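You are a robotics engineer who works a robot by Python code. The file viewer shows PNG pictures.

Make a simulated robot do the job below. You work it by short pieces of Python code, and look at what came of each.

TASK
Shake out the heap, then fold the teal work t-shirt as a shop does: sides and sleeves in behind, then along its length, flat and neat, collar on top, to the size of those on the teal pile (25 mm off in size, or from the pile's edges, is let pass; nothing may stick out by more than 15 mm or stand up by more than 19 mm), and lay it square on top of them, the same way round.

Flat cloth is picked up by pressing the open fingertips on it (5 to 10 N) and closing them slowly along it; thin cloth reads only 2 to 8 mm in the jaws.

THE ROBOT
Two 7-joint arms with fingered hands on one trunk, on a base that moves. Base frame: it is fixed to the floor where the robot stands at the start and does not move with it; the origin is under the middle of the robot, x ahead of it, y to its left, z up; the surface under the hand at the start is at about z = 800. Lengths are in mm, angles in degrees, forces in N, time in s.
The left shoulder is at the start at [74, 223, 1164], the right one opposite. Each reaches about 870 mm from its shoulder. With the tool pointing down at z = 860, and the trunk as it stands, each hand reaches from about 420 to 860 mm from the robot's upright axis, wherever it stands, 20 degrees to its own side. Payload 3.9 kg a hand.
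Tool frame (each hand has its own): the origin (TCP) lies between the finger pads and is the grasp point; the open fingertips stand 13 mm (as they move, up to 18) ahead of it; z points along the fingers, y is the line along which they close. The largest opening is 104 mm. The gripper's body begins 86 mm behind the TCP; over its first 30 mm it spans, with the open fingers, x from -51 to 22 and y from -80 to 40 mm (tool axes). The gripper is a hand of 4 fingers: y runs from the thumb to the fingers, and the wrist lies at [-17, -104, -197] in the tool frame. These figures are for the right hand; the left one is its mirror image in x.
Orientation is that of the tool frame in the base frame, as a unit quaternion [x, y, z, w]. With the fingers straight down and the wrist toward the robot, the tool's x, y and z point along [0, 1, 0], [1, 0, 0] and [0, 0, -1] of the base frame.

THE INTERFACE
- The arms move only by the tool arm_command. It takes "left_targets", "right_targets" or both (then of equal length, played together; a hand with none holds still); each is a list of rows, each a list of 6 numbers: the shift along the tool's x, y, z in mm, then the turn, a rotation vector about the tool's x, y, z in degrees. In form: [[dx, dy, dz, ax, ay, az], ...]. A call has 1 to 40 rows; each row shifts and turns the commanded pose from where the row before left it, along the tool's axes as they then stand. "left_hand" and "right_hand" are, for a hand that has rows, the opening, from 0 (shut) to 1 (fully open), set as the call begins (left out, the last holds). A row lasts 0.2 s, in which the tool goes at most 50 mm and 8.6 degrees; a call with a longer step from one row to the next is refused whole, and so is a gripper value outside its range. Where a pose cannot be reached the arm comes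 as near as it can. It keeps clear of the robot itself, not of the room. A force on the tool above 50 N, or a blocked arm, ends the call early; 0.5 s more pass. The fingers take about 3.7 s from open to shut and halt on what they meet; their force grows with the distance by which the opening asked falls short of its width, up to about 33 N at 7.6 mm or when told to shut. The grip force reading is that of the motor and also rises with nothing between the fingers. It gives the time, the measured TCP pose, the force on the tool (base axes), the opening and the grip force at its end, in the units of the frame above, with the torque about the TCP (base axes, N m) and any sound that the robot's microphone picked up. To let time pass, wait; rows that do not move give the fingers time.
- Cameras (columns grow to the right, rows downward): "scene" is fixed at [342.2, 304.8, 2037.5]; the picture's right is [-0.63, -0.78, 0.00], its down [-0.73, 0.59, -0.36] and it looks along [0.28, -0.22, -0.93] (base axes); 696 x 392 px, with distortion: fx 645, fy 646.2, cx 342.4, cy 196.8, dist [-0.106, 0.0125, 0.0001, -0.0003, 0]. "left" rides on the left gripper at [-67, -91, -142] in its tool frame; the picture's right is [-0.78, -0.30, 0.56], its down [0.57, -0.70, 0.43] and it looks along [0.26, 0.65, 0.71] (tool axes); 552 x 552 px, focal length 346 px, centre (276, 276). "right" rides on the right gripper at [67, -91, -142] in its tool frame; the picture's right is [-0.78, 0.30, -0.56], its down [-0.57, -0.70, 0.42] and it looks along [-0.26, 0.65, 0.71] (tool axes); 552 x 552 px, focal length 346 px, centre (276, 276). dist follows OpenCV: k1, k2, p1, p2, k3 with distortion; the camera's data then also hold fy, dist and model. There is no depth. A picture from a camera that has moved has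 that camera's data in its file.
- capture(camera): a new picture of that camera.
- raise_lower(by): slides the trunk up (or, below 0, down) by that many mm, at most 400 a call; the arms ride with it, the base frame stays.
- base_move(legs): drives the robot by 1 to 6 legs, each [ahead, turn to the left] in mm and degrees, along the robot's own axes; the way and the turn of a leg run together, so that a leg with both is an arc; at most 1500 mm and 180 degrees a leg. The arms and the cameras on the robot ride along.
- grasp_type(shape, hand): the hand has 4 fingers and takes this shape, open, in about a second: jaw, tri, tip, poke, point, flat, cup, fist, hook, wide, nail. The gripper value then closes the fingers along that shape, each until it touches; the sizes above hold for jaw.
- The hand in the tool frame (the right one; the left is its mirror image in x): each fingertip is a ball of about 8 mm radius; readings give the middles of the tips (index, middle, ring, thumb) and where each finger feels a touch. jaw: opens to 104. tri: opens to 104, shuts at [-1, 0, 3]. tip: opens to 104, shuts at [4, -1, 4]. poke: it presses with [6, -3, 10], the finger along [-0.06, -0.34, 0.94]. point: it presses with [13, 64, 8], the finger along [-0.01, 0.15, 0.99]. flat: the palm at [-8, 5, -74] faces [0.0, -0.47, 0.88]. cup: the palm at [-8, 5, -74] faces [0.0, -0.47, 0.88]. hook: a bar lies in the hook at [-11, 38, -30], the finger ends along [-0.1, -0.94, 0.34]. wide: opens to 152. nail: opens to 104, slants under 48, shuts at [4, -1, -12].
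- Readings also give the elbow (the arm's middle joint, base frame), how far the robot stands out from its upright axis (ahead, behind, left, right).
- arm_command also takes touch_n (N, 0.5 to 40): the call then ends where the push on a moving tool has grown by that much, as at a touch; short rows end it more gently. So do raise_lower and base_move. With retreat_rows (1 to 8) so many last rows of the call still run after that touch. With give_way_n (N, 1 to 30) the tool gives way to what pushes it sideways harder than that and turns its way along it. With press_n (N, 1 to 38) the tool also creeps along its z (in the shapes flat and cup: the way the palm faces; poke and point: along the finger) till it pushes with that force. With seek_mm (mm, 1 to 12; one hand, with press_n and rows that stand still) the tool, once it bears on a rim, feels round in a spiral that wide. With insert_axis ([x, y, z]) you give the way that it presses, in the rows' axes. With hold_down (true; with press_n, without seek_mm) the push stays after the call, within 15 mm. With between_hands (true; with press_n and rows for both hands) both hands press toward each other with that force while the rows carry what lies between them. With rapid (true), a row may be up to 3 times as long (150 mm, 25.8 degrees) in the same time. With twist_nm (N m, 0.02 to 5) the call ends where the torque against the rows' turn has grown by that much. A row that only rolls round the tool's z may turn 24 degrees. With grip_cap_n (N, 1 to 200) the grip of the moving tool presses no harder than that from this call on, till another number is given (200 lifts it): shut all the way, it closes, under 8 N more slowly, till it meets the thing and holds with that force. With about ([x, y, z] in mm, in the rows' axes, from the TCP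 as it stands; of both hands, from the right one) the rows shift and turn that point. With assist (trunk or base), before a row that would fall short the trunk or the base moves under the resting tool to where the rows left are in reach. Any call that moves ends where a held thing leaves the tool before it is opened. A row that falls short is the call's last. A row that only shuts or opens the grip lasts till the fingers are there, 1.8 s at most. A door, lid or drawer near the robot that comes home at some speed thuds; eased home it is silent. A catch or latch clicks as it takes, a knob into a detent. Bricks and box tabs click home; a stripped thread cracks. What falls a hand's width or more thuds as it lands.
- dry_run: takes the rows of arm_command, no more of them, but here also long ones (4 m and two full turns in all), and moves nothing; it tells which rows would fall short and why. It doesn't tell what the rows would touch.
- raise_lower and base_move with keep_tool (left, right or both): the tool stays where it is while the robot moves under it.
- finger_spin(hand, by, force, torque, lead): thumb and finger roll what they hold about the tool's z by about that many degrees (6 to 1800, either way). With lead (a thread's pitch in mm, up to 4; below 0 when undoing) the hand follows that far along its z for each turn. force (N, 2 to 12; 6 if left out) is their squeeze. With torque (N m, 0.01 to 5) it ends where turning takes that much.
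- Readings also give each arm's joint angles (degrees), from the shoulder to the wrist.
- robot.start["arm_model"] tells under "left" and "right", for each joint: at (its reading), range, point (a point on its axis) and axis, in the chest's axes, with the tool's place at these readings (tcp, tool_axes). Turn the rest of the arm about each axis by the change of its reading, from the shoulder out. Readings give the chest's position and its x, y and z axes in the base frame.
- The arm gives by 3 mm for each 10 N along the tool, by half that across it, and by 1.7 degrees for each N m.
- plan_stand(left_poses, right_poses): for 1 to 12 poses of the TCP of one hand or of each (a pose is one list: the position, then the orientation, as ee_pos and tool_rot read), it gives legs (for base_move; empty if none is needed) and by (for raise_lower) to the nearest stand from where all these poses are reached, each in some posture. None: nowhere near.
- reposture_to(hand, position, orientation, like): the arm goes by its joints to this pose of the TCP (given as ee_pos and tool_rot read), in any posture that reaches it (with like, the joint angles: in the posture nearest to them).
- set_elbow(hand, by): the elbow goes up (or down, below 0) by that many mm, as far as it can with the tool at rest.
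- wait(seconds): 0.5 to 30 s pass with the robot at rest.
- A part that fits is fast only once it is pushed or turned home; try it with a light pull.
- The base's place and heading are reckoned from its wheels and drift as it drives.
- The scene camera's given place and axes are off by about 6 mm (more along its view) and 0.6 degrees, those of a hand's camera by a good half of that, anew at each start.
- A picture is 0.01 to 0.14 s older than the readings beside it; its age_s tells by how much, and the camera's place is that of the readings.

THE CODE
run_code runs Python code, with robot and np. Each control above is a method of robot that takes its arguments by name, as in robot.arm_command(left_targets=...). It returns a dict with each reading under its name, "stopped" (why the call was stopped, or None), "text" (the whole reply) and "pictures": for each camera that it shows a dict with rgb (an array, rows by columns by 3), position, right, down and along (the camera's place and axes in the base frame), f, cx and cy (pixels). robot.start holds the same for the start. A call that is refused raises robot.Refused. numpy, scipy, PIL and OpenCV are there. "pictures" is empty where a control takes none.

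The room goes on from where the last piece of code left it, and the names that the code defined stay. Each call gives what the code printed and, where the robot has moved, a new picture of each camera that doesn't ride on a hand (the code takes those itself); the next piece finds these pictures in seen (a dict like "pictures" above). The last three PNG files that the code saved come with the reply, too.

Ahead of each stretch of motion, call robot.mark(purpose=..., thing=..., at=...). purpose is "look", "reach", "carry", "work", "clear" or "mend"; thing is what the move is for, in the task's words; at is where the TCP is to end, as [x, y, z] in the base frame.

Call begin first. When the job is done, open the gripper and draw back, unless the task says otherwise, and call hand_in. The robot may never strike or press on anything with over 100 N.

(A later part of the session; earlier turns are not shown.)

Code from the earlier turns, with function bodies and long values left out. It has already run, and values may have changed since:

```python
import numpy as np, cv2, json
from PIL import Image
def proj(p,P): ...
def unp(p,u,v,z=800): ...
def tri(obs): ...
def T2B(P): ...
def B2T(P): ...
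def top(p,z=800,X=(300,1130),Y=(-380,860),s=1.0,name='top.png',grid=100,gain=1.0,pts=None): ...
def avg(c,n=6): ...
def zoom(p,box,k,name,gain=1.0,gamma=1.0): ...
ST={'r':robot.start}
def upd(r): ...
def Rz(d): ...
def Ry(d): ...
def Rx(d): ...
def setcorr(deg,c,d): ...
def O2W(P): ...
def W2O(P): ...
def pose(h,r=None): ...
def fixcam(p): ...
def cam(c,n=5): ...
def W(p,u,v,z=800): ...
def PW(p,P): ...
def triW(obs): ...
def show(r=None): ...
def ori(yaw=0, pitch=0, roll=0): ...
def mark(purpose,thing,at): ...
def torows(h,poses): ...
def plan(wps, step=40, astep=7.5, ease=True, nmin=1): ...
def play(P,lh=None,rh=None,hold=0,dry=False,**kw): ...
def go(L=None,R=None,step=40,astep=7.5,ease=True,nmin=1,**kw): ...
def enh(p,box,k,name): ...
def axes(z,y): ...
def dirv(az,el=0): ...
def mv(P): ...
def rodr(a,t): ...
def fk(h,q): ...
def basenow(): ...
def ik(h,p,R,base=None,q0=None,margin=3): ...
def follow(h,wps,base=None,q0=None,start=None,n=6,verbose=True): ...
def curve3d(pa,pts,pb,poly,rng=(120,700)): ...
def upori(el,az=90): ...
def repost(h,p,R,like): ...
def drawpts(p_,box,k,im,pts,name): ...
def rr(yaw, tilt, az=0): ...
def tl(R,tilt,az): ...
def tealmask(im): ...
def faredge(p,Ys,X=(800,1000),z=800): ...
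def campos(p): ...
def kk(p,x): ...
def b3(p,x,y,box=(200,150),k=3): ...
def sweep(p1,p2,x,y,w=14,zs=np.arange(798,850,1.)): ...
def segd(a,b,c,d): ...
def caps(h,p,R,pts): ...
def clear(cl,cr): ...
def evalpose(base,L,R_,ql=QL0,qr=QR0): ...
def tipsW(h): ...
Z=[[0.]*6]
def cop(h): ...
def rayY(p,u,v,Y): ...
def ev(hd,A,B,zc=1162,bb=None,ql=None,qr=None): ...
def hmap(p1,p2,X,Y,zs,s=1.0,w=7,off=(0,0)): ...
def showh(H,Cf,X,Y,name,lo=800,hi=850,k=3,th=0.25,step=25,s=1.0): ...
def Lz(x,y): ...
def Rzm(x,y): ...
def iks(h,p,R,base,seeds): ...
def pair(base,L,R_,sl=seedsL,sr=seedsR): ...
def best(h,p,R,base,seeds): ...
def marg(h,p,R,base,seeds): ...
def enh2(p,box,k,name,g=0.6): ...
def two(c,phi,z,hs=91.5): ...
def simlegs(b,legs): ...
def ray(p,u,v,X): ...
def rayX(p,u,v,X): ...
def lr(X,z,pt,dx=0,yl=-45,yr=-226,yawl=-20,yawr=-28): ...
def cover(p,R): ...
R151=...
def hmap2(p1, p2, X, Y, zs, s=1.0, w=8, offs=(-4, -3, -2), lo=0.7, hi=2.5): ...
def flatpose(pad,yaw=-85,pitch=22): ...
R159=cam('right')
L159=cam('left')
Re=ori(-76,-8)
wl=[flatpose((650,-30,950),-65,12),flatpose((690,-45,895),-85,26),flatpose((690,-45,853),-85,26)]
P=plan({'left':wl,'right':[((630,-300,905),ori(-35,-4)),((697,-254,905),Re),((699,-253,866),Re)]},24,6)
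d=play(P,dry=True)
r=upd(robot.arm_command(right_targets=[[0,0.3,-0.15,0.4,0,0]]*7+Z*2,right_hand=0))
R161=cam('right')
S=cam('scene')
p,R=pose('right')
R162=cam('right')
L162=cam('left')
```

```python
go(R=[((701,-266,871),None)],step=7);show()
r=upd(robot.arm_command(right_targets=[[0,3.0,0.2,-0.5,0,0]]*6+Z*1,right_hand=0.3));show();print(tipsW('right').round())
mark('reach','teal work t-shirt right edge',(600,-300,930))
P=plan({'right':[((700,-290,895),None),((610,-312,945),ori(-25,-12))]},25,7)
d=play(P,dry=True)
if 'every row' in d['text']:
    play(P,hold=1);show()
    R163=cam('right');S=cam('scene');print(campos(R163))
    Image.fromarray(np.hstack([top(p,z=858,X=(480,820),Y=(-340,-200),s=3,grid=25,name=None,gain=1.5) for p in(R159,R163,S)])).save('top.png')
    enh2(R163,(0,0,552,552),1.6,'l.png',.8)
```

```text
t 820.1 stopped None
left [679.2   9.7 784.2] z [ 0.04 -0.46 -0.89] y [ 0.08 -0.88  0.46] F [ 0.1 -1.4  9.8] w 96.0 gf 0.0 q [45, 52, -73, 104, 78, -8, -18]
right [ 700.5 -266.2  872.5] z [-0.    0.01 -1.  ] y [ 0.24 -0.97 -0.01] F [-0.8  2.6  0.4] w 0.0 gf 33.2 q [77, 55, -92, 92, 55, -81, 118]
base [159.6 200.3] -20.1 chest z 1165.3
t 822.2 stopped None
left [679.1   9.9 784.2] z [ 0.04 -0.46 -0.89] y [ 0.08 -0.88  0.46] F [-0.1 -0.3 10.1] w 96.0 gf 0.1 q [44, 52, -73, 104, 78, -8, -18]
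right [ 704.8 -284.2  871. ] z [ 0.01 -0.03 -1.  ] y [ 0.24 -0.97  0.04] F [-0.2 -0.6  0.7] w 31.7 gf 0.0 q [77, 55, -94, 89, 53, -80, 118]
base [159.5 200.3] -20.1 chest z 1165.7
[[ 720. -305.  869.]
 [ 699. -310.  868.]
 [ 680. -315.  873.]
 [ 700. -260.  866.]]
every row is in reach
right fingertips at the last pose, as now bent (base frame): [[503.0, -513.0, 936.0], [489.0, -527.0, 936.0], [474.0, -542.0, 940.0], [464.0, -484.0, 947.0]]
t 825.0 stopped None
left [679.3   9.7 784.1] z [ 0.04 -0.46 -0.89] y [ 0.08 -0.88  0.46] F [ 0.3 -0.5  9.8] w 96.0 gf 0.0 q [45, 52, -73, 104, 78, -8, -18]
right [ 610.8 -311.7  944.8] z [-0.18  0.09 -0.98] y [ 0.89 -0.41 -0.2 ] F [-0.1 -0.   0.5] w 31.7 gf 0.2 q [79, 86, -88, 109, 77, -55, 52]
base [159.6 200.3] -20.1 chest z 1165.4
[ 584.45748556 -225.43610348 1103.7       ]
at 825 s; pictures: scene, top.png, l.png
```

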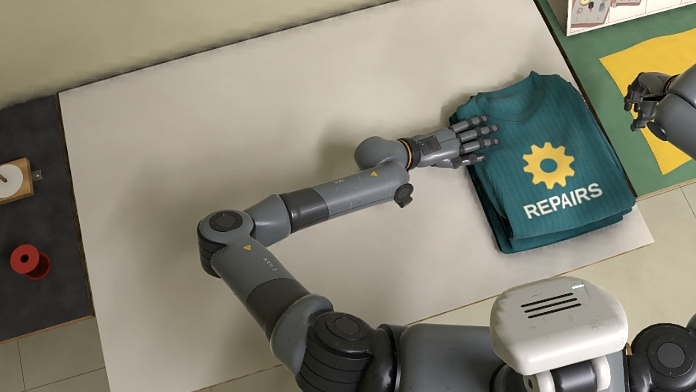

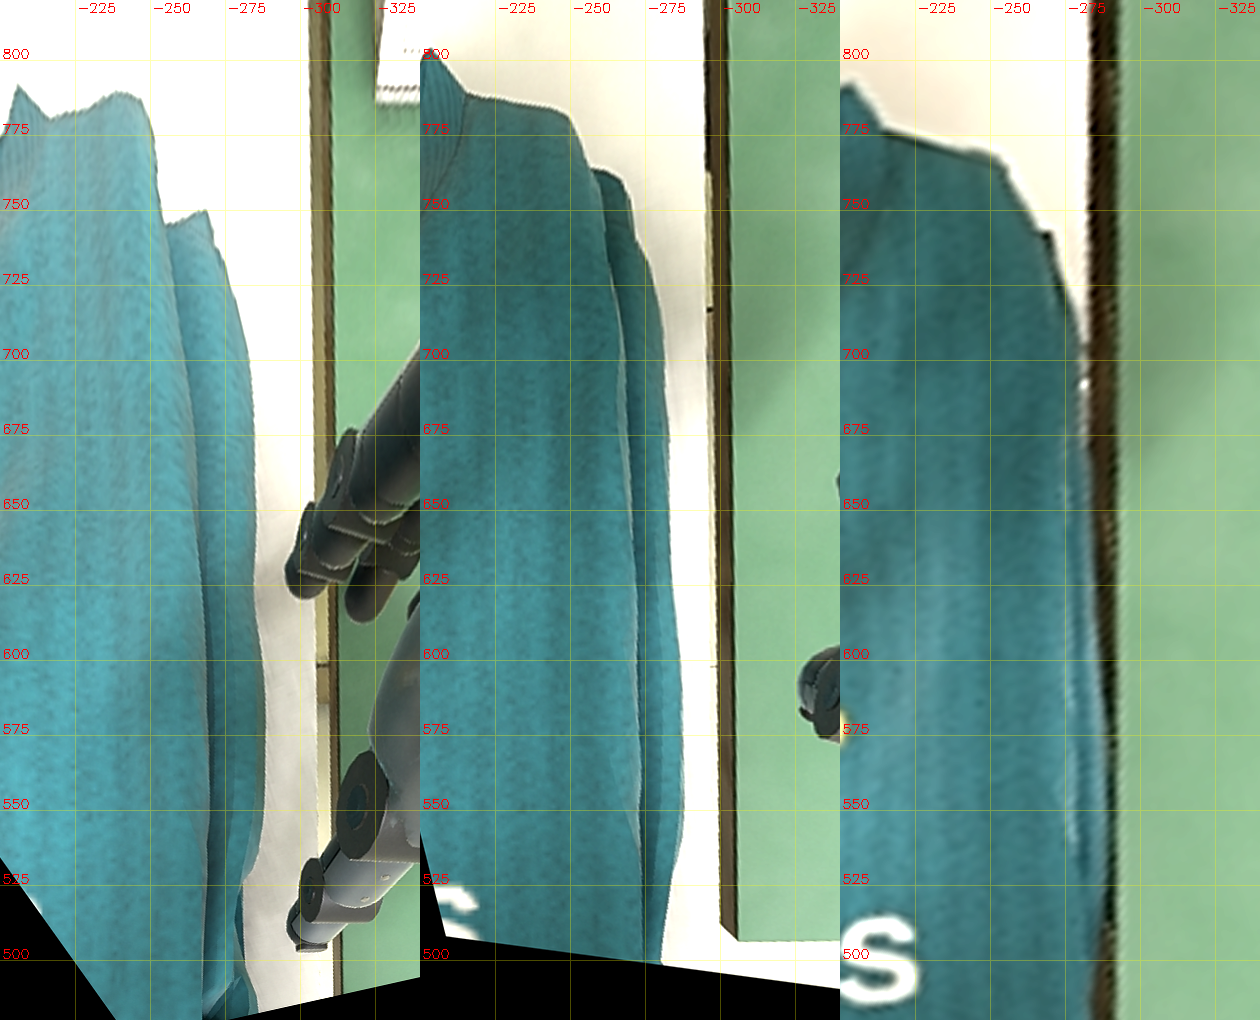

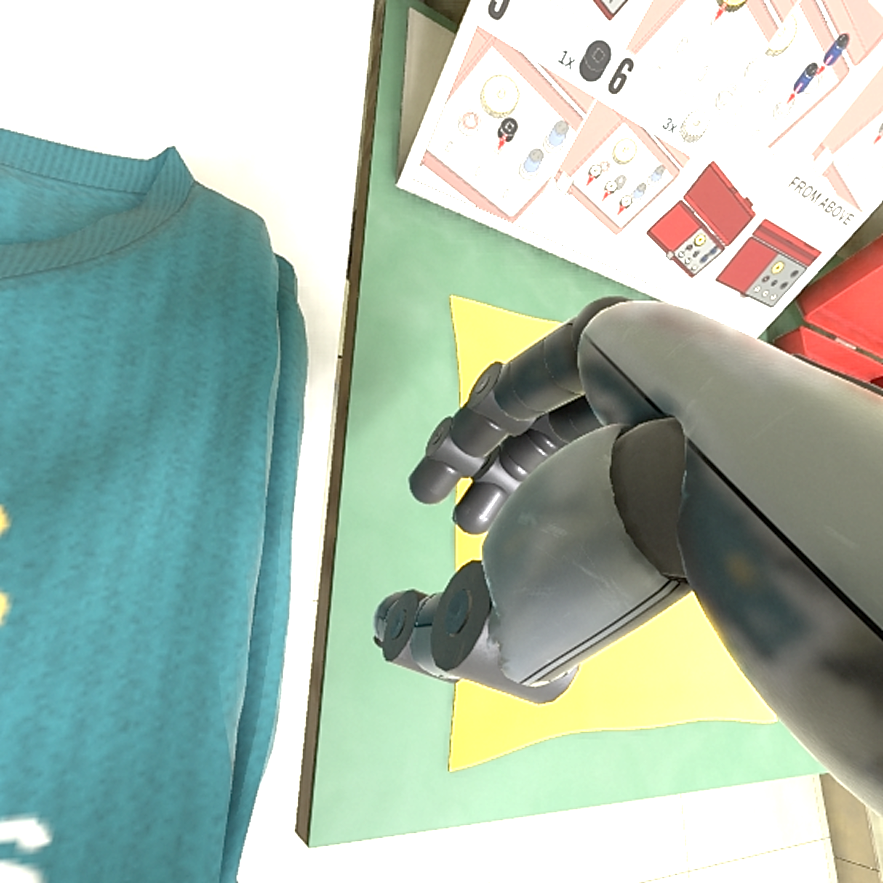

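```python
Re=ori(-80,-8)
wl=[flatpose((688,-44,888),-85,26),flatpose((650,-38,898),-85,26),flatpose((612,-34,888),-85,26),flatpose((612,-34,854),-85,26)]
P=plan({'left':wl,'right':[((610,-295,935),ori(-45,-10)),((612,-272,915),ori(-66,-8)),((612,-263,895),Re),((612,-262,866),Re)]},22,6.5)
print(len(P['left']));d=play(P,dry=True)
if 'every row' in d['text']:
    mark('reach','teal work t-shirt right edge',(612,-262,866))
    play(P,rh=0.3,hold=1)
    r=upd(robot.arm_command(left_targets=Z*6,press_n=10,hold_down=True));show();print(tipsW('right').round())
    R164=cam('right')
    enh2(R164,(0,0,552,552),1.6,'l.png',.8)
```

```text
12
every row is in reach
left fingertips at the last pose, as now bent (base frame): [[557.0, -255.0, 859.0], [579.0, -275.0, 858.0], [609.0, -273.0, 859.0], [549.0, -207.0, 863.0]]
right fingertips at the last pose, as now bent (base frame): [[504.0, -482.0, 859.0], [484.0, -478.0, 859.0], [463.0, -475.0, 863.0], [505.0, -433.0, 867.0]]
t 830.4 stopped None
left [602.5  23.5 787.5] z [ 0.04 -0.44 -0.9 ] y [ 0.07 -0.9   0.44] F [0.2 0.2 7.9] w 0.0 gf 0.1 q [26, 52, -63, 116, 44, -17, 2]
right [ 611.2 -262.6  866.8] z [-0.03  0.14 -0.99] y [ 0.17 -0.98 -0.14] F [-0.2 -0.4  0.4] w 31.7 gf 0.0 q [75, 71, -93, 111, 60, -80, 124]
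base [159.5 200.3] -20.1 chest z 1166.5
[[ 625. -283.  860.]
 [ 604. -287.  859.]
 [ 584. -292.  865.]
 [ 608. -237.  866.]]
at 832 s; pictures: scene, l.png
```

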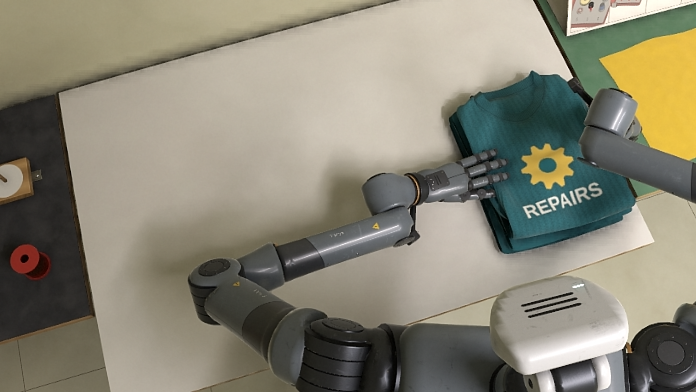

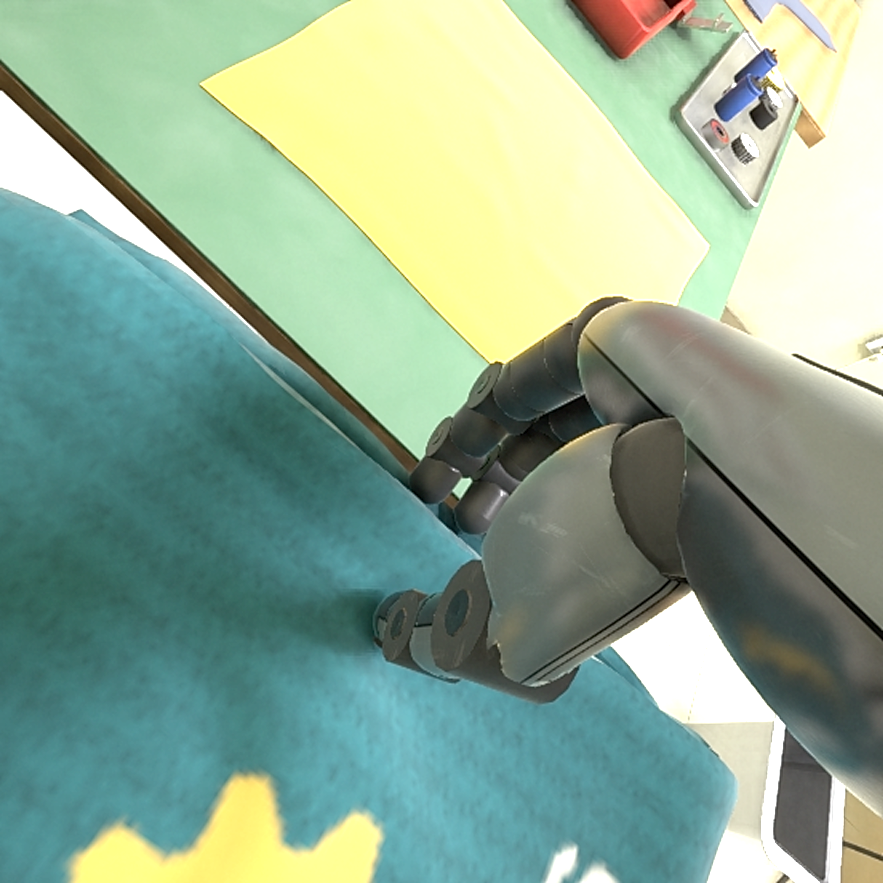

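```python
mark('work','teal work t-shirt right edge',(613,-275,895))
go(R=[((612.5,-267,869),Re)],step=2,ease=False,rh=0.17)
go(R=[((612.5,-266,862.5),ori(-80,2))],step=3,astep=4,ease=False);print(tipsW('right').round())
r=upd(robot.arm_command(right_targets=[[0,-0.5,-0.2,0.4,0,0]]*5+Z*1,right_hand=0));show();print(r['right_fingertips'])
p,R=pose('right')
go(R=[(p+[1,-9,14],None)],step=6,hold=1);show();print(ST['r']['right_fingertips'])
R165=cam('right')
enh2(R165,(0,0,552,552),1.6,'l.png',.8)
```

```text
[[ 620. -274.  859.]
 [ 603. -276.  859.]
 [ 584. -274.  862.]
 [ 610. -256.  860.]]
t 837.1 stopped None
left [602.7  23.9 788.2] z [ 0.05 -0.44 -0.89] y [ 0.07 -0.89  0.45] F [-0.3  1.6  9.9] w 0.0 gf 0.1 q [25, 52, -63, 116, 43, -16, 2]
right [ 612.  -264.4  862.9] z [-0.   -0.01 -1.  ] y [ 0.17 -0.98  0.  ] F [-0.  -0.2  1. ] w 0.6 gf 33.1 q [75, 68, -95, 112, 52, -85, 129]
base [159.5 200.3] -20.1 chest z 1166.5
[[7.5, 5.1, 2.6], [-10.2, 7.5, 2.2], [-30.5, 1.6, 1.6], [-1.2, -4.6, 1.5]]
t 838.7 stopped None
left [602.5  23.6 786.7] z [ 0.04 -0.44 -0.9 ] y [ 0.08 -0.89  0.44] F [0.2 0.4 9.6] w 0.0 gf 0.1 q [26, 52, -63, 116, 44, -16, 2]
right [ 612.6 -272.5  876.8] z [-0.   -0.01 -1.  ] y [ 0.17 -0.98  0.  ] F [-0.4  0.8  0.1] w 0.6 gf 33.2 q [76, 70, -94, 112, 53, -85, 127]
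base [159.5 200.3] -20.1 chest z 1166.5
[[7.5, 5.1, 2.6], [-10.2, 7.5, 2.2], [-30.5, 1.6, 1.6], [-1.2, -4.6, 1.5]]
at 839 s; pictures: scene, l.png
```

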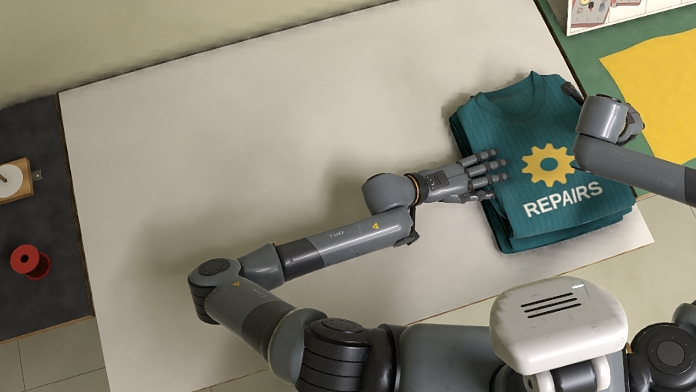

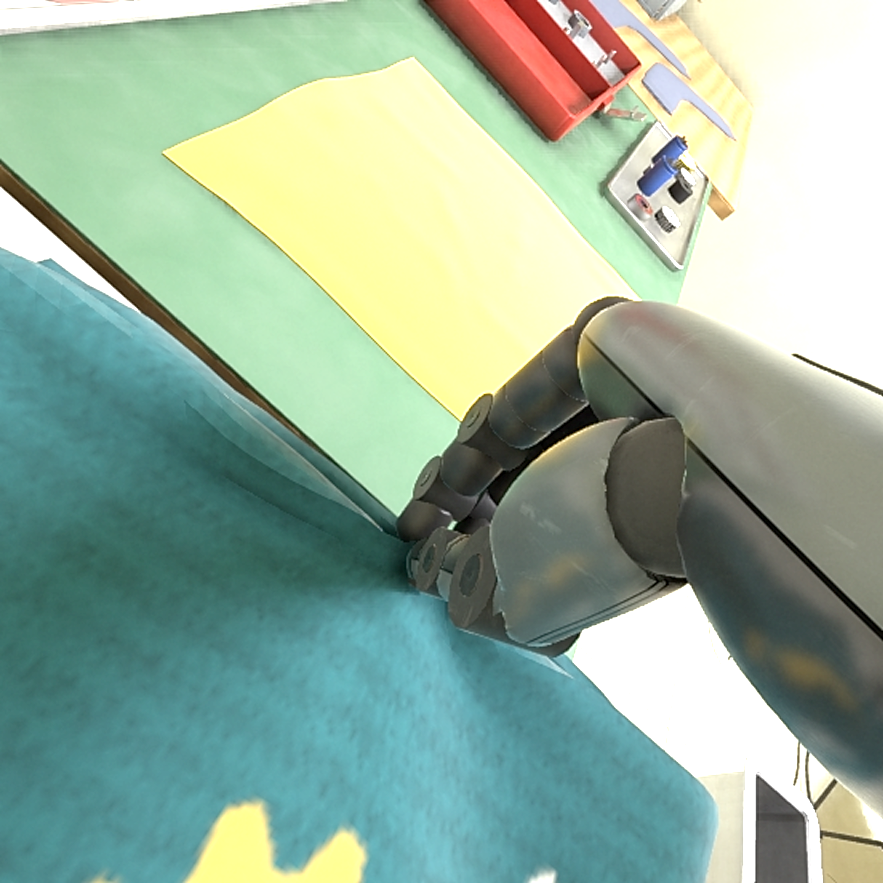

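```python
go(R=[((613.5,-278,898),None)],step=8,hold=1);show()
F=B2T(ST['r']['right_wrist_force'])
yy=-283 if F[1]<3 else -280
go(R=[((614,yy,872),None)],step=8,hold=1);show()
r=upd(robot.arm_command(right_targets=[[0,2.6,0.2,-0.5,0,0]]*5+Z*1,right_hand=0.24));print(tipsW('right').round())
B=(np.array([560,-335,1010.]),ori(20,-15));A=(np.array([540,35,1030.]),ori(-30,-25))
pl,Rl=pose('left')
P=plan({'right':[((615,-306,900),None),((585,-325,965),ori(-30,-10)),(np.array([525,-320,1033.]),ori(30,-25))],'left':[(pl+[0,0,45],Rl),((570,35,930),ori(-60,2)),(np.array([525,30,1030.]),ori(-30,-25))]},35,7.5)
d=play(P,dry=True)
if 'every row' in d['text']:
    mark('clear','teal work t-shirt',(525,-320,1033))
    play(P);r=upd(robot.grasp_type(shape='jaw',hand='left'));show()
    L166=cam('left',8);R166=cam('right',8);S=cam('scene')
    X=(440,820);Y=(-300,10)
    H,Cf=hmap2(L166,R166,X,Y,np.arange(835,900,1.0),w=7,offs=(-4.5,-3.75,-3,-2.25,-1.5))
    showh(H,Cf,X,Y,'h.png',lo=835,hi=895,step=20,k=3,th=0.2)
    X=(420,830);Y=(-320,30)
    Image.fromarray(np.hstack([top(p,z=858,X=X,Y=Y,s=2.2,grid=25,name=None,gain=1.4) for p in(L166,R166)])).save('top.png')
```

```text
t 840.3 stopped None
left [602.8  22.8 788.2] z [ 0.04 -0.45 -0.89] y [ 0.07 -0.89  0.45] F [ 0.3 -0.3 10.7] w 96.0 gf 0.1 q [26, 51, -63, 115, 43, -16, 2]
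right [ 613.4 -277.5  898.4] z [-0.   -0.01 -1.  ] y [ 0.17 -0.98  0.  ] F [-0.4  1.7  0.1] w 0.6 gf 32.6 q [78, 71, -94, 113, 55, -86, 125]
base [159.5 200.3] -20.1 chest z 1168.0
t 841.8 stopped None
left [602.9  22.6 787.9] z [ 0.05 -0.44 -0.89] y [ 0.07 -0.89  0.45] F [ 0.6 -0.9 10.3] w 96.0 gf 0.0 q [26, 51, -63, 115, 43, -16, 2]
right [ 613.6 -282.8  871.7] z [-0.   -0.01 -1.  ] y [ 0.17 -0.98  0.  ] F [-0.7  1.8  0.7] w 0.6 gf 32.7 q [75, 70, -95, 110, 52, -83, 126]
base [159.5 200.3] -20.1 chest z 1168.0
[[ 629. -314.  867.]
 [ 609. -318.  868.]
 [ 590. -321.  872.]
 [ 613. -276.  867.]]
every row is in reach
left fingertips at the last pose, as now bent (base frame): [[570.0, -245.0, 1001.0], [596.0, -233.0, 993.0], [614.0, -211.0, 1001.0], [535.0, -242.0, 1039.0]]
right fingertips at the last pose, as now bent (base frame): [[412.0, -469.0, 1021.0], [416.0, -489.0, 1021.0], [421.0, -508.0, 1024.0], [378.0, -484.0, 1039.0]]
t 848.7 stopped None
left [ 527.2   22.6 1023. ] z [-0.37  0.25 -0.89] y [ 0.78 -0.44 -0.45] F [ 0.3 -0.1 -0.8] w 97.0 gf 0.1 q [72, 34, -53, 124, 77, -109, 86]
right [ 525.1 -320.9 1032.2] z [-0.36 -0.21 -0.91] y [ 0.78  0.46 -0.42] F [-0.3 -0.   0.3] w 25.6 gf 0.2 q [91, 94, -85, 106, 111, -75, -21]
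base [159.5 200.3] -20.1 chest z 1165.2
at 849 s; pictures: scene, h.png, top.png
```

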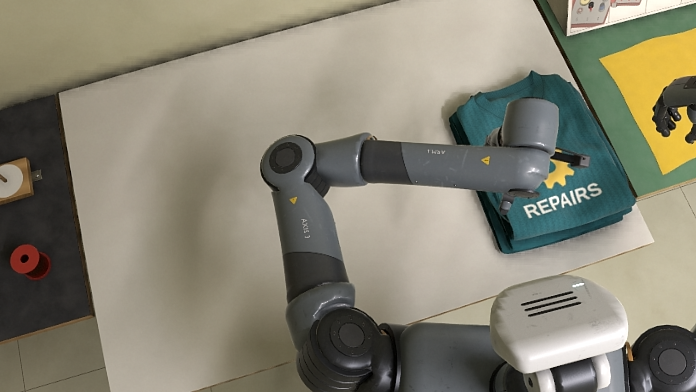

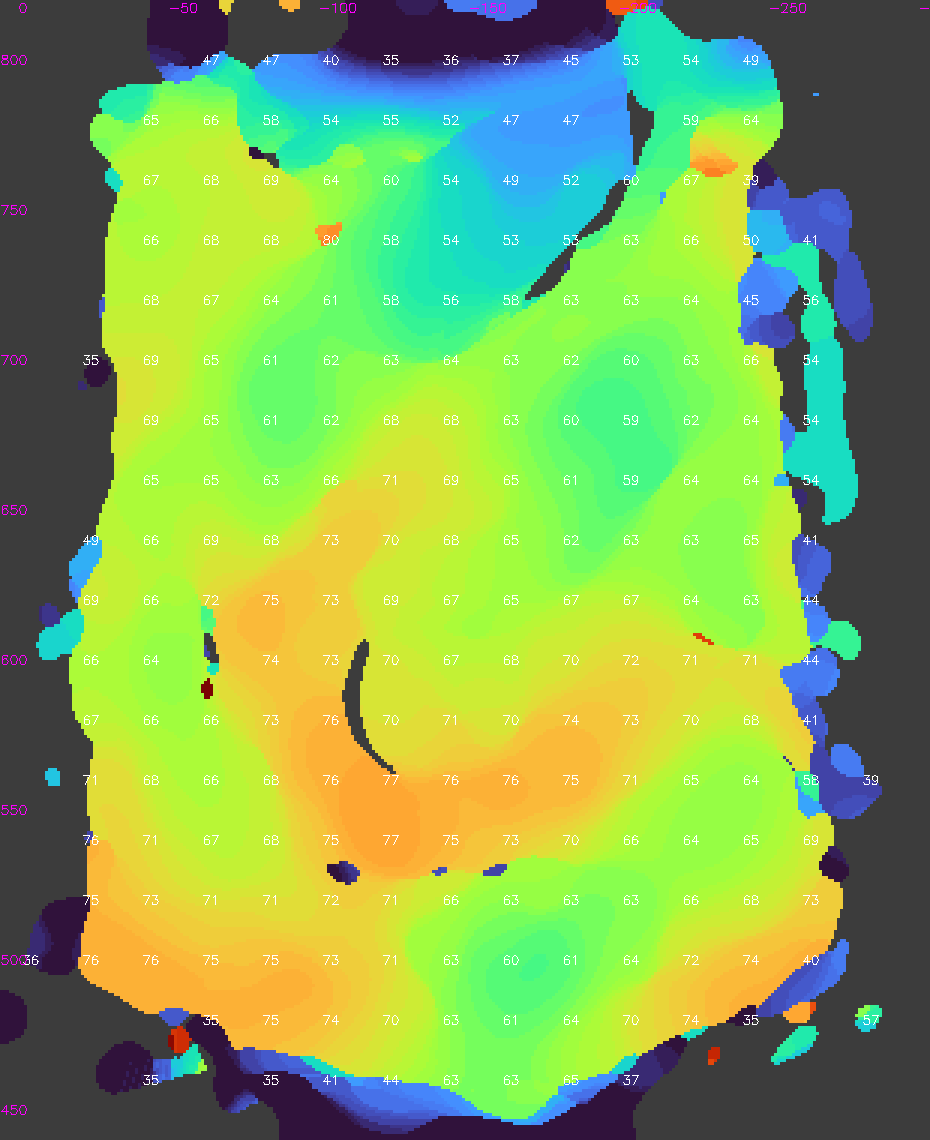

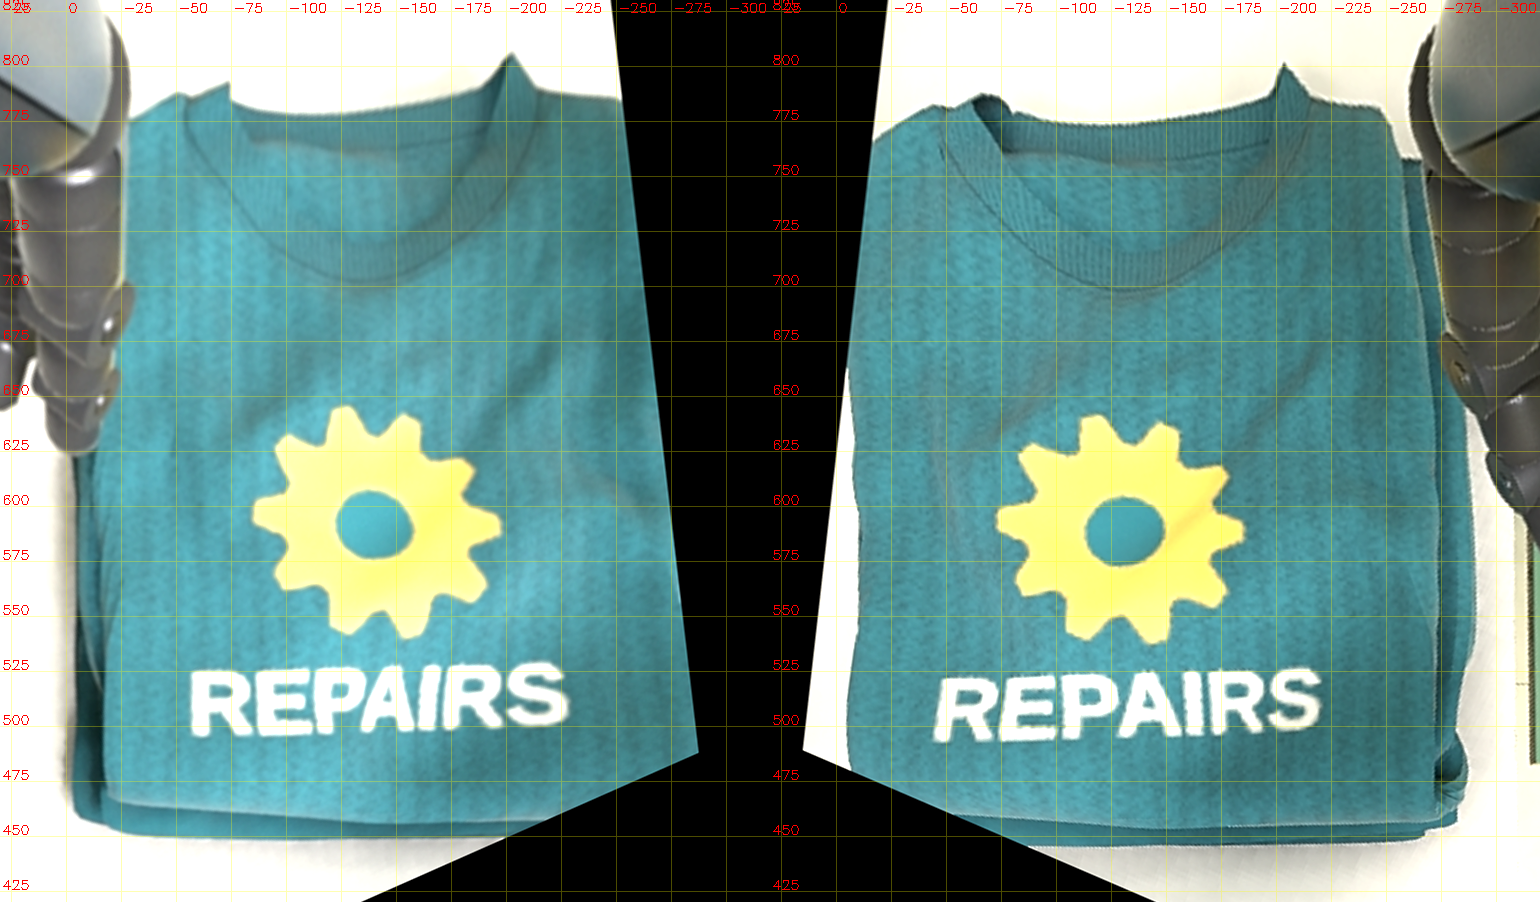

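```python
print(campos(R166),campos(L166))
ims=[top(p,z=856,X=(445,800),Y=(-305,-245),s=4,grid=10,name=None,gain=1.7) for p in(R151,R166)]+[top(p,z=856,X=(445,800),Y=(-40,20),s=4,grid=10,name=None,gain=1.7) for p in(L159,L166)]
ims2=[top(p,z=856,X=(445,800),Y=Yr,s=4,grid=0,name=None,gain=1.7) for p,Yr in((R151,(-305,-245)),(R166,(-305,-245)),(L159,(-40,20)),(L166,(-40,20)))]
out=[]
for im,Yr in zip(ims2,((-305,-245),(-305,-245),(-40,20),(-40,20))):
    im=im.copy()
    for y in range(int(np.ceil(Yr[0]/10))*10,Yr[1],10):
        c=int((Yr[1]-y)*4)
        for x in range(450,800,50):
            r_=int((800-x)*4);cv2.line(im,(c,r_-4),(c,r_+4),(255,0,0),1)
        cv2.putText(im,str(y),(c-14,12),0,0.36,(255,0,0),1)
    for x in range(450,800,50): cv2.putText(im,str(x),(0,int((800-x)*4)-6),0,0.4,(255,255,0),1)
    out.append(im)
Image.fromarray(np.hstack(out)).save('top.png')
```

```text
[ 471.98791106 -274.0427369  1200.2       ] [ 475.32597633  -29.94870314 1188.7       ]
at 849 s; pictures: top.png
```

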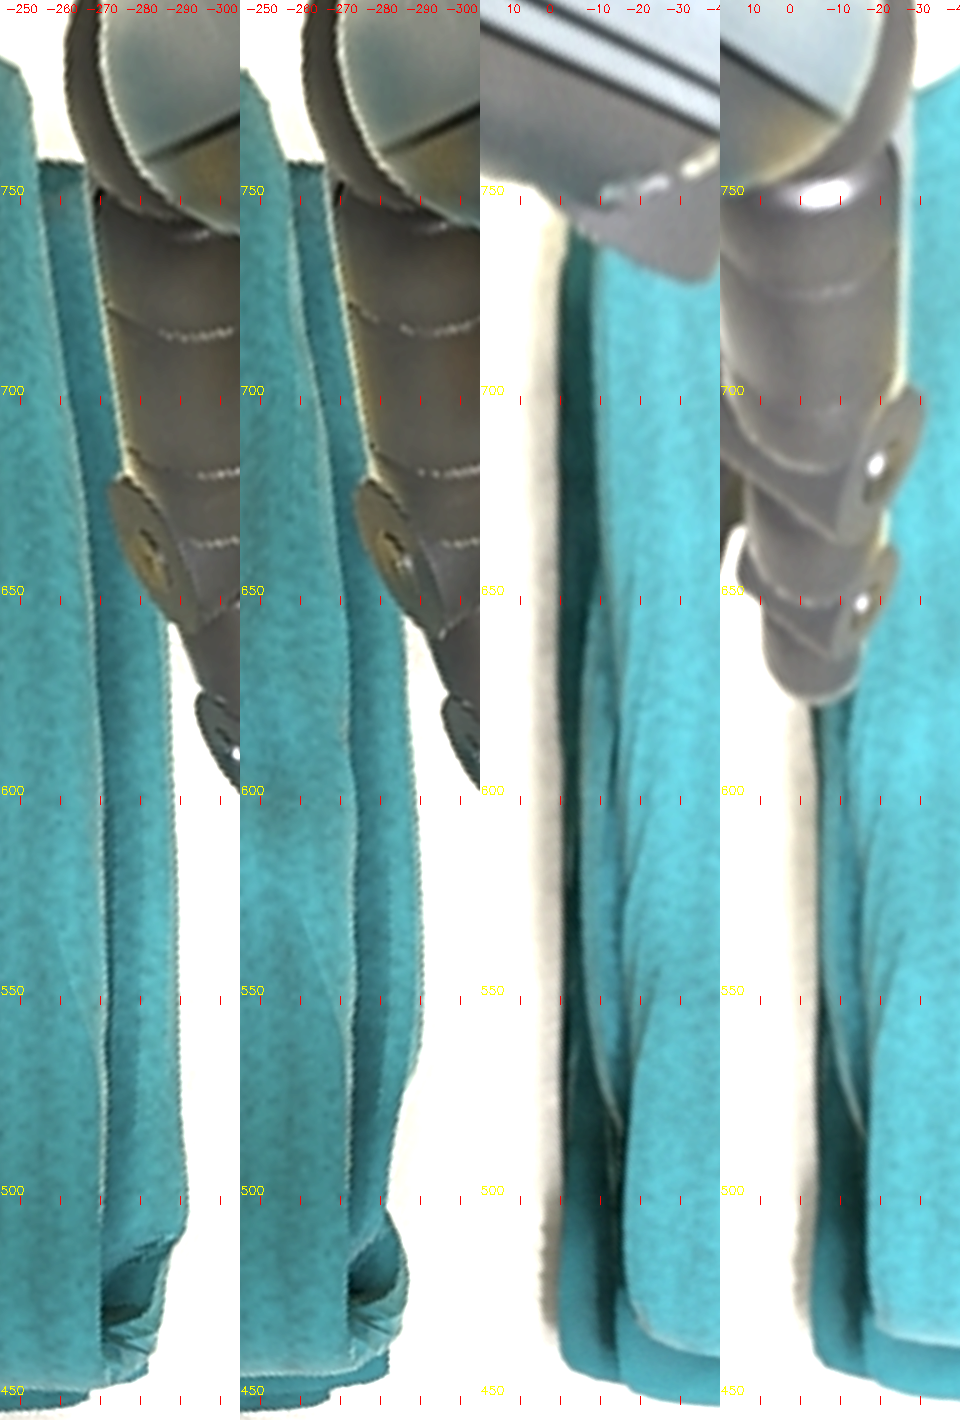

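```python
Re=ori(-80,-6)
P=plan({'right':[((610,-300,965),ori(-25,-14)),((668,-270,905),ori(-72,-7)),((670,-265,880),Re),((670,-265,868),Re)]},30,7.5)
d=play(P,dry=True)
if 'every row' in d['text']:
    mark('reach','teal work t-shirt right edge',(670,-265,863))
    play(P,rh=0.2);
    go(R=[((670,-264,862.5),ori(-80,2))],step=3,astep=4,ease=False,hold=1);show();print(tipsW('right').round())
    R167=cam('right');enh2(R167,(0,100,552,552),1.6,'l.png',.8)
```

```text
every row is in reach
right fingertips at the last pose, as now bent (base frame): [[558.0, -501.0, 862.0], [538.0, -497.0, 862.0], [518.0, -495.0, 866.0], [556.0, -459.0, 868.0]]
t 854.7 stopped None
left [ 527.5   22.5 1023. ] z [-0.37  0.25 -0.89] y [ 0.78 -0.44 -0.45] F [ 0.3 -0.2 -0.6] w 99.5 gf 0.0 q [72, 34, -53, 124, 77, -110, 86]
right [ 669.8 -264.4  863.2] z [-0.   -0.03 -1.  ] y [ 0.17 -0.98  0.03] F [-0.4 -0.1  0.6] w 18.5 gf 0.0 q [82, 58, -101, 99, 57, -82, 127]
base [159.5 200.3] -20.1 chest z 1164.2
[[ 680. -281.  859.]
 [ 662. -284.  860.]
 [ 643. -289.  864.]
 [ 666. -246.  860.]]
at 855 s; pictures: scene, l.png
```

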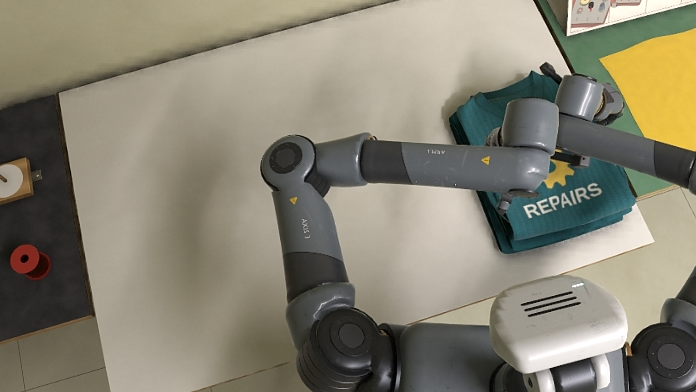

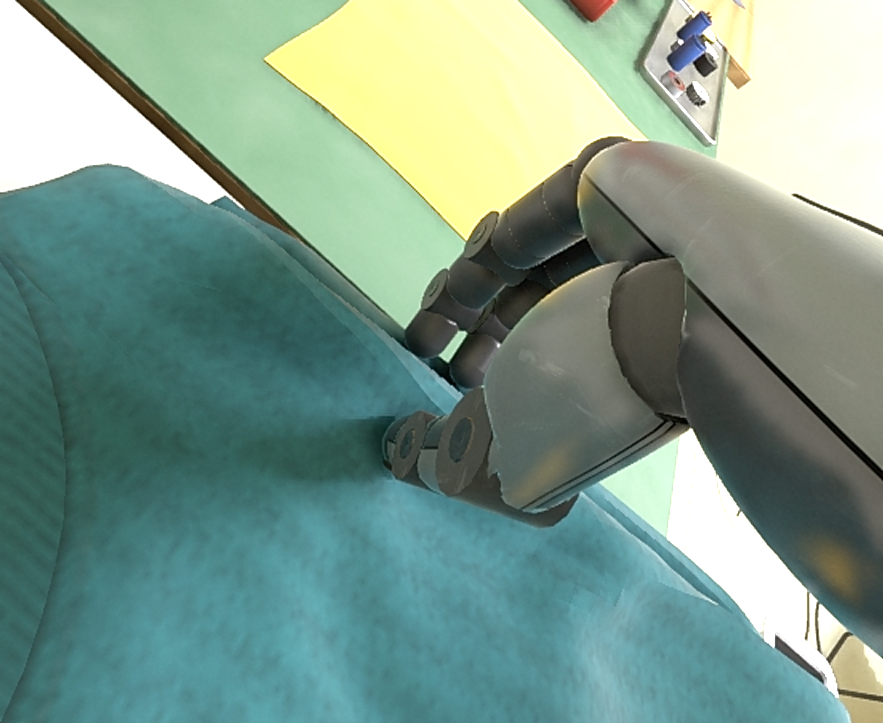

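```python
mark('work','teal work t-shirt right edge',(671,-278,872))
r=upd(robot.arm_command(right_targets=[[0,-0.3,-0.2,0.4,0,0]]*5+Z*1,right_hand=0));print(r['right_fingertips'])
go(R=[((671,-275,873),None)],step=5,hold=1);show()
L168=cam('left');S168=cam('scene');R168=cam('right')
def cmpL(ps,name='top.png'):
    out=[]
    for p in ps:
        im=top(p,z=860,X=(445,800),Y=(-130,15),s=3,grid=0,name=None,gain=1.5).copy()
        for y in range(-120,15,10):
            c=int((15-y)*3)
            for x in range(450,800,50):
                r_=int((800-x)*3);cv2.line(im,(c,r_-4),(c,r_+4),(255,0,0),1)
            if y%20==0: cv2.putText(im,str(y),(c-14,12),0,0.36,(255,0,0),1)
        out.append(im)
    Image.fromarray(np.hstack(out)).save(name)
cmpL([L166,L168]);enh2(R168,(0,100,552,552),1.6,'l.png',.8)
def shiftof(p1,p2,x,y,z=868,h=18):
    a=top(p1,z=z,X=(x-h,x+h),Y=(y-h,y+h),s=3,grid=0,name=None)[...,1];b_=top(p2,z=z,X=(x-h-15,x+h+15),Y=(y-h-20,y+h+20),s=3,grid=0,name=None)[...,1]
    m=cv2.matchTemplate(b_,a,cv2.TM_CCOEFF_NORMED);i,j=np.unravel_index(m.argmax(),m.shape);return round(15-i/3,1),round(20-j/3,1),round(float(m.max()),2)
for x,y in[(510,-70),(560,-100),(625,-105),(710,-90),(660,-50)]: print(x,y,shiftof(L166,L168,x,y))
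```

```text
[[7.3, 4.8, 5.2], [-10.8, 6.5, 4.8], [-28.9, 1.1, 1.3], [-1.7, -7.4, 3.4]]
t 857.8 stopped None
left [ 527.3   22.6 1023. ] z [-0.37  0.25 -0.89] y [ 0.78 -0.44 -0.45] F [ 0.1 -0.4 -0.8] w 99.5 gf 0.1 q [72, 34, -53, 124, 77, -110, 86]
right [ 671.1 -275.2  872.6] z [-0.  0. -1.] y [ 0.18 -0.98 -0.  ] F [-0.6  0.5  0.5] w 0.0 gf 33.0 q [82, 60, -99, 98, 58, -80, 124]
base [159.5 200.3] -20.1 chest z 1164.2
510 -70 (np.float64(3.3), np.float64(-5.7), 0.93)
560 -100 (np.float64(0.3), np.float64(-10.0), 0.96)
625 -105 (np.float64(-0.3), np.float64(-13.3), 0.98)
710 -90 (np.float64(13.7), np.float64(1.3), 0.87)
660 -50 (np.float64(1.3), np.float64(-10.7), 0.61)
at 859 s; pictures: scene, top.png, l.png
```

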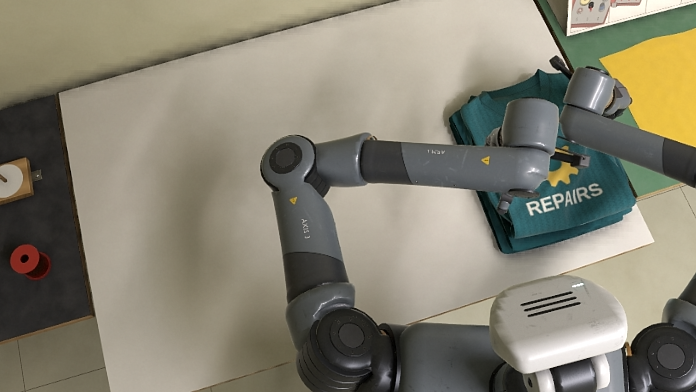

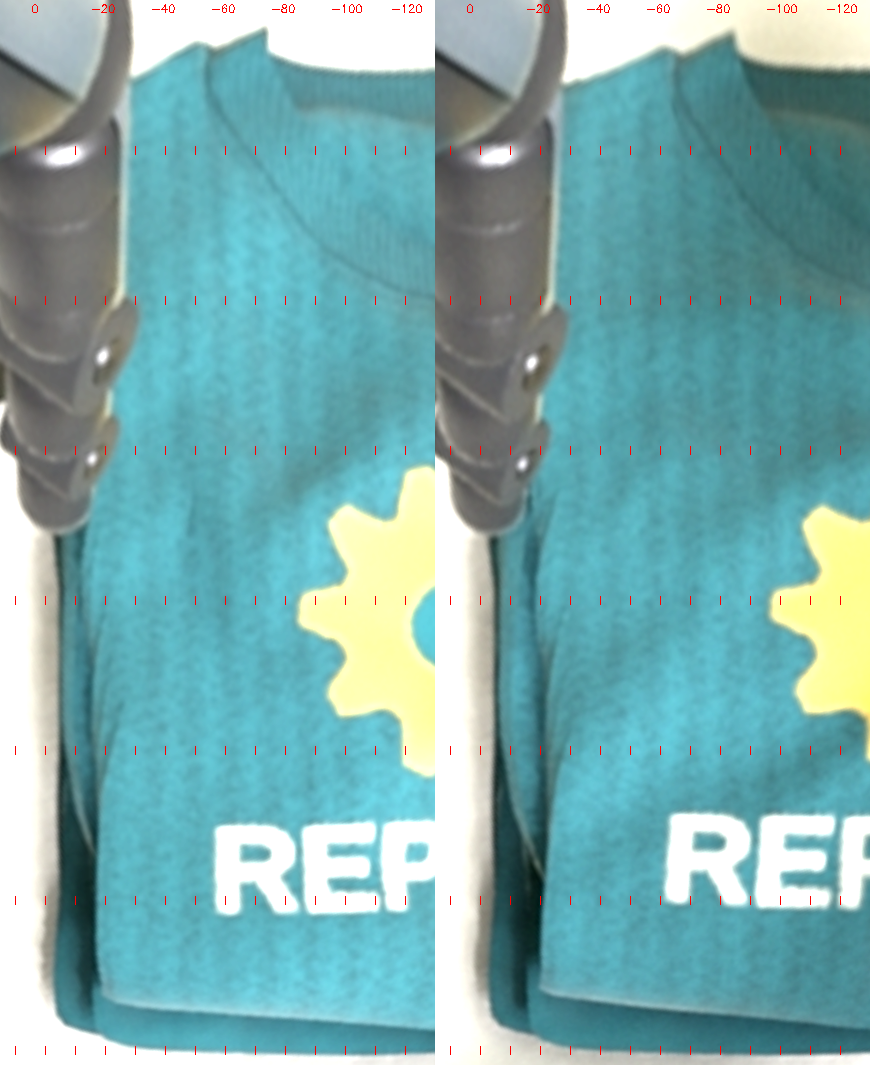

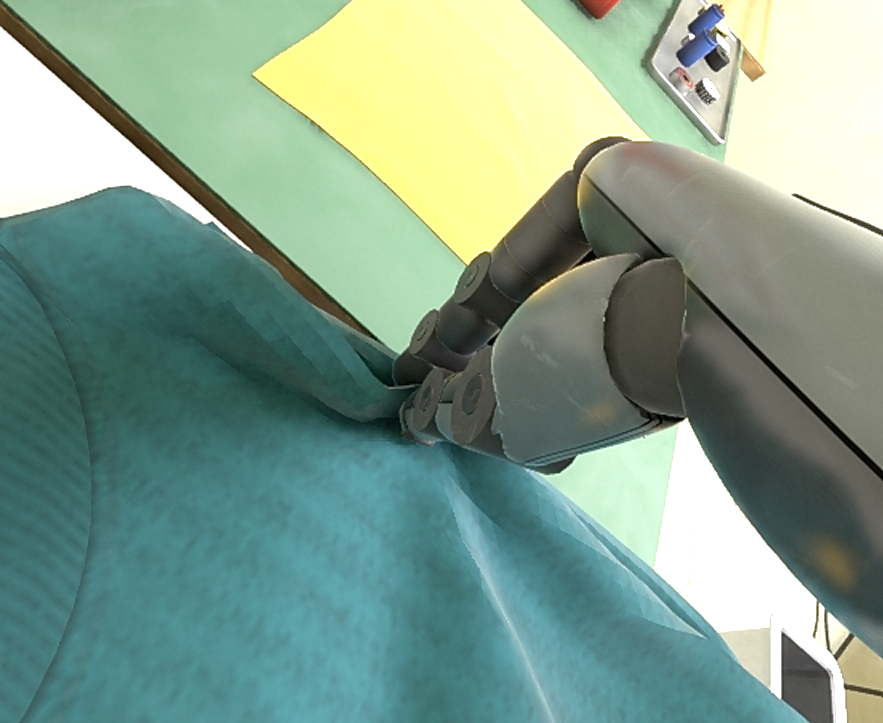

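```python
go(R=[((671,-275,869),None)],step=5,ease=False)
r=upd(robot.arm_command(right_targets=[[0,2.4,0,-0.5,0,0]]*5+Z*1,right_hand=0.24));print(tipsW('right').round())
P=plan({'right':[((672,-297,900),None),((620,-325,965),ori(-30,-10)),(np.array([545,-335,1033.]),ori(22,-22))],'left':[(None,None),((535,45,1028),None),((545,62,1033),ori(-26,-22))]},35,7.5)
d=play(P,dry=True)
if 'every row' in d['text']:
    mark('clear','teal work t-shirt',(545,-335,1033))
    play(P,rh=1.0,hold=1);show()
    L169=cam('left',8);R169=cam('right',8);S=cam('scene');print(campos(L169),campos(R169))
    def strips(ps,name='top.png'):
        out=[]
        for p,Yr in ps:
            im=top(p,z=856,X=(445,800),Y=Yr,s=4,grid=0,name=None,gain=1.7).copy()
            for y in range(int(np.ceil(Yr[0]/10))*10,Yr[1],10):
                c=int((Yr[1]-y)*4)
                for x in range(450,800,50):
                    r_=int((800-x)*4);cv2.line(im,(c,r_-4),(c,r_+4),(255,0,0),1)
                cv2.putText(im,str(y),(c-14,12),0,0.36,(255,0,0),1)
            for x in range(450,800,50): cv2.putText(im,str(x),(0,int((800-x)*4)-6),0,0.4,(255,255,0),1)
            out.append(im)
        Image.fromarray(np.hstack(out)).save(name)
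    strips([(L169,(-45,25)),(R169,(-310,-240))])
    X=(420,830);Y=(-320,30)
    Image.fromarray(np.hstack([top(p,z=858,X=X,Y=Y,s=2.2,grid=25,name=None,gain=1.4) for p in(L169,R169)])).save('top2.png')
```

```text
[[ 686. -306.  866.]
 [ 666. -309.  866.]
 [ 646. -314.  870.]
 [ 669. -265.  865.]]
every row is in reach
left fingertips at the last pose, as now bent (base frame): [[580.0, -177.0, 1008.0], [597.0, -162.0, 1007.0], [616.0, -146.0, 1009.0], [514.0, -89.0, 1055.0]]
right fingertips at the last pose, as now bent (base frame): [[429.0, -492.0, 1021.0], [428.0, -512.0, 1022.0], [431.0, -532.0, 1025.0], [389.0, -502.0, 1038.0]]
t 864.2 stopped None
left [ 545.    62.5 1032.8] z [-0.34  0.17 -0.93] y [ 0.83 -0.4  -0.38] F [ 0.4 -0.2 -0.5] w 99.5 gf 0.2 q [76, 50, -57, 133, 82, -100, 89]
right [ 544.9 -334.9 1033.4] z [-0.34 -0.14 -0.93] y [ 0.86  0.34 -0.37] F [-0.1 -0.2  0.2] w 96.2 gf 0.1 q [92, 92, -88, 102, 111, -72, -16]
base [159.5 200.3] -20.1 chest z 1165.8
[ 487.74904417   15.63361126 1198.7       ] [ 490.61513914 -283.65451998 1199.6       ]
at 870 s; pictures: scene, top.png, top2.png
```

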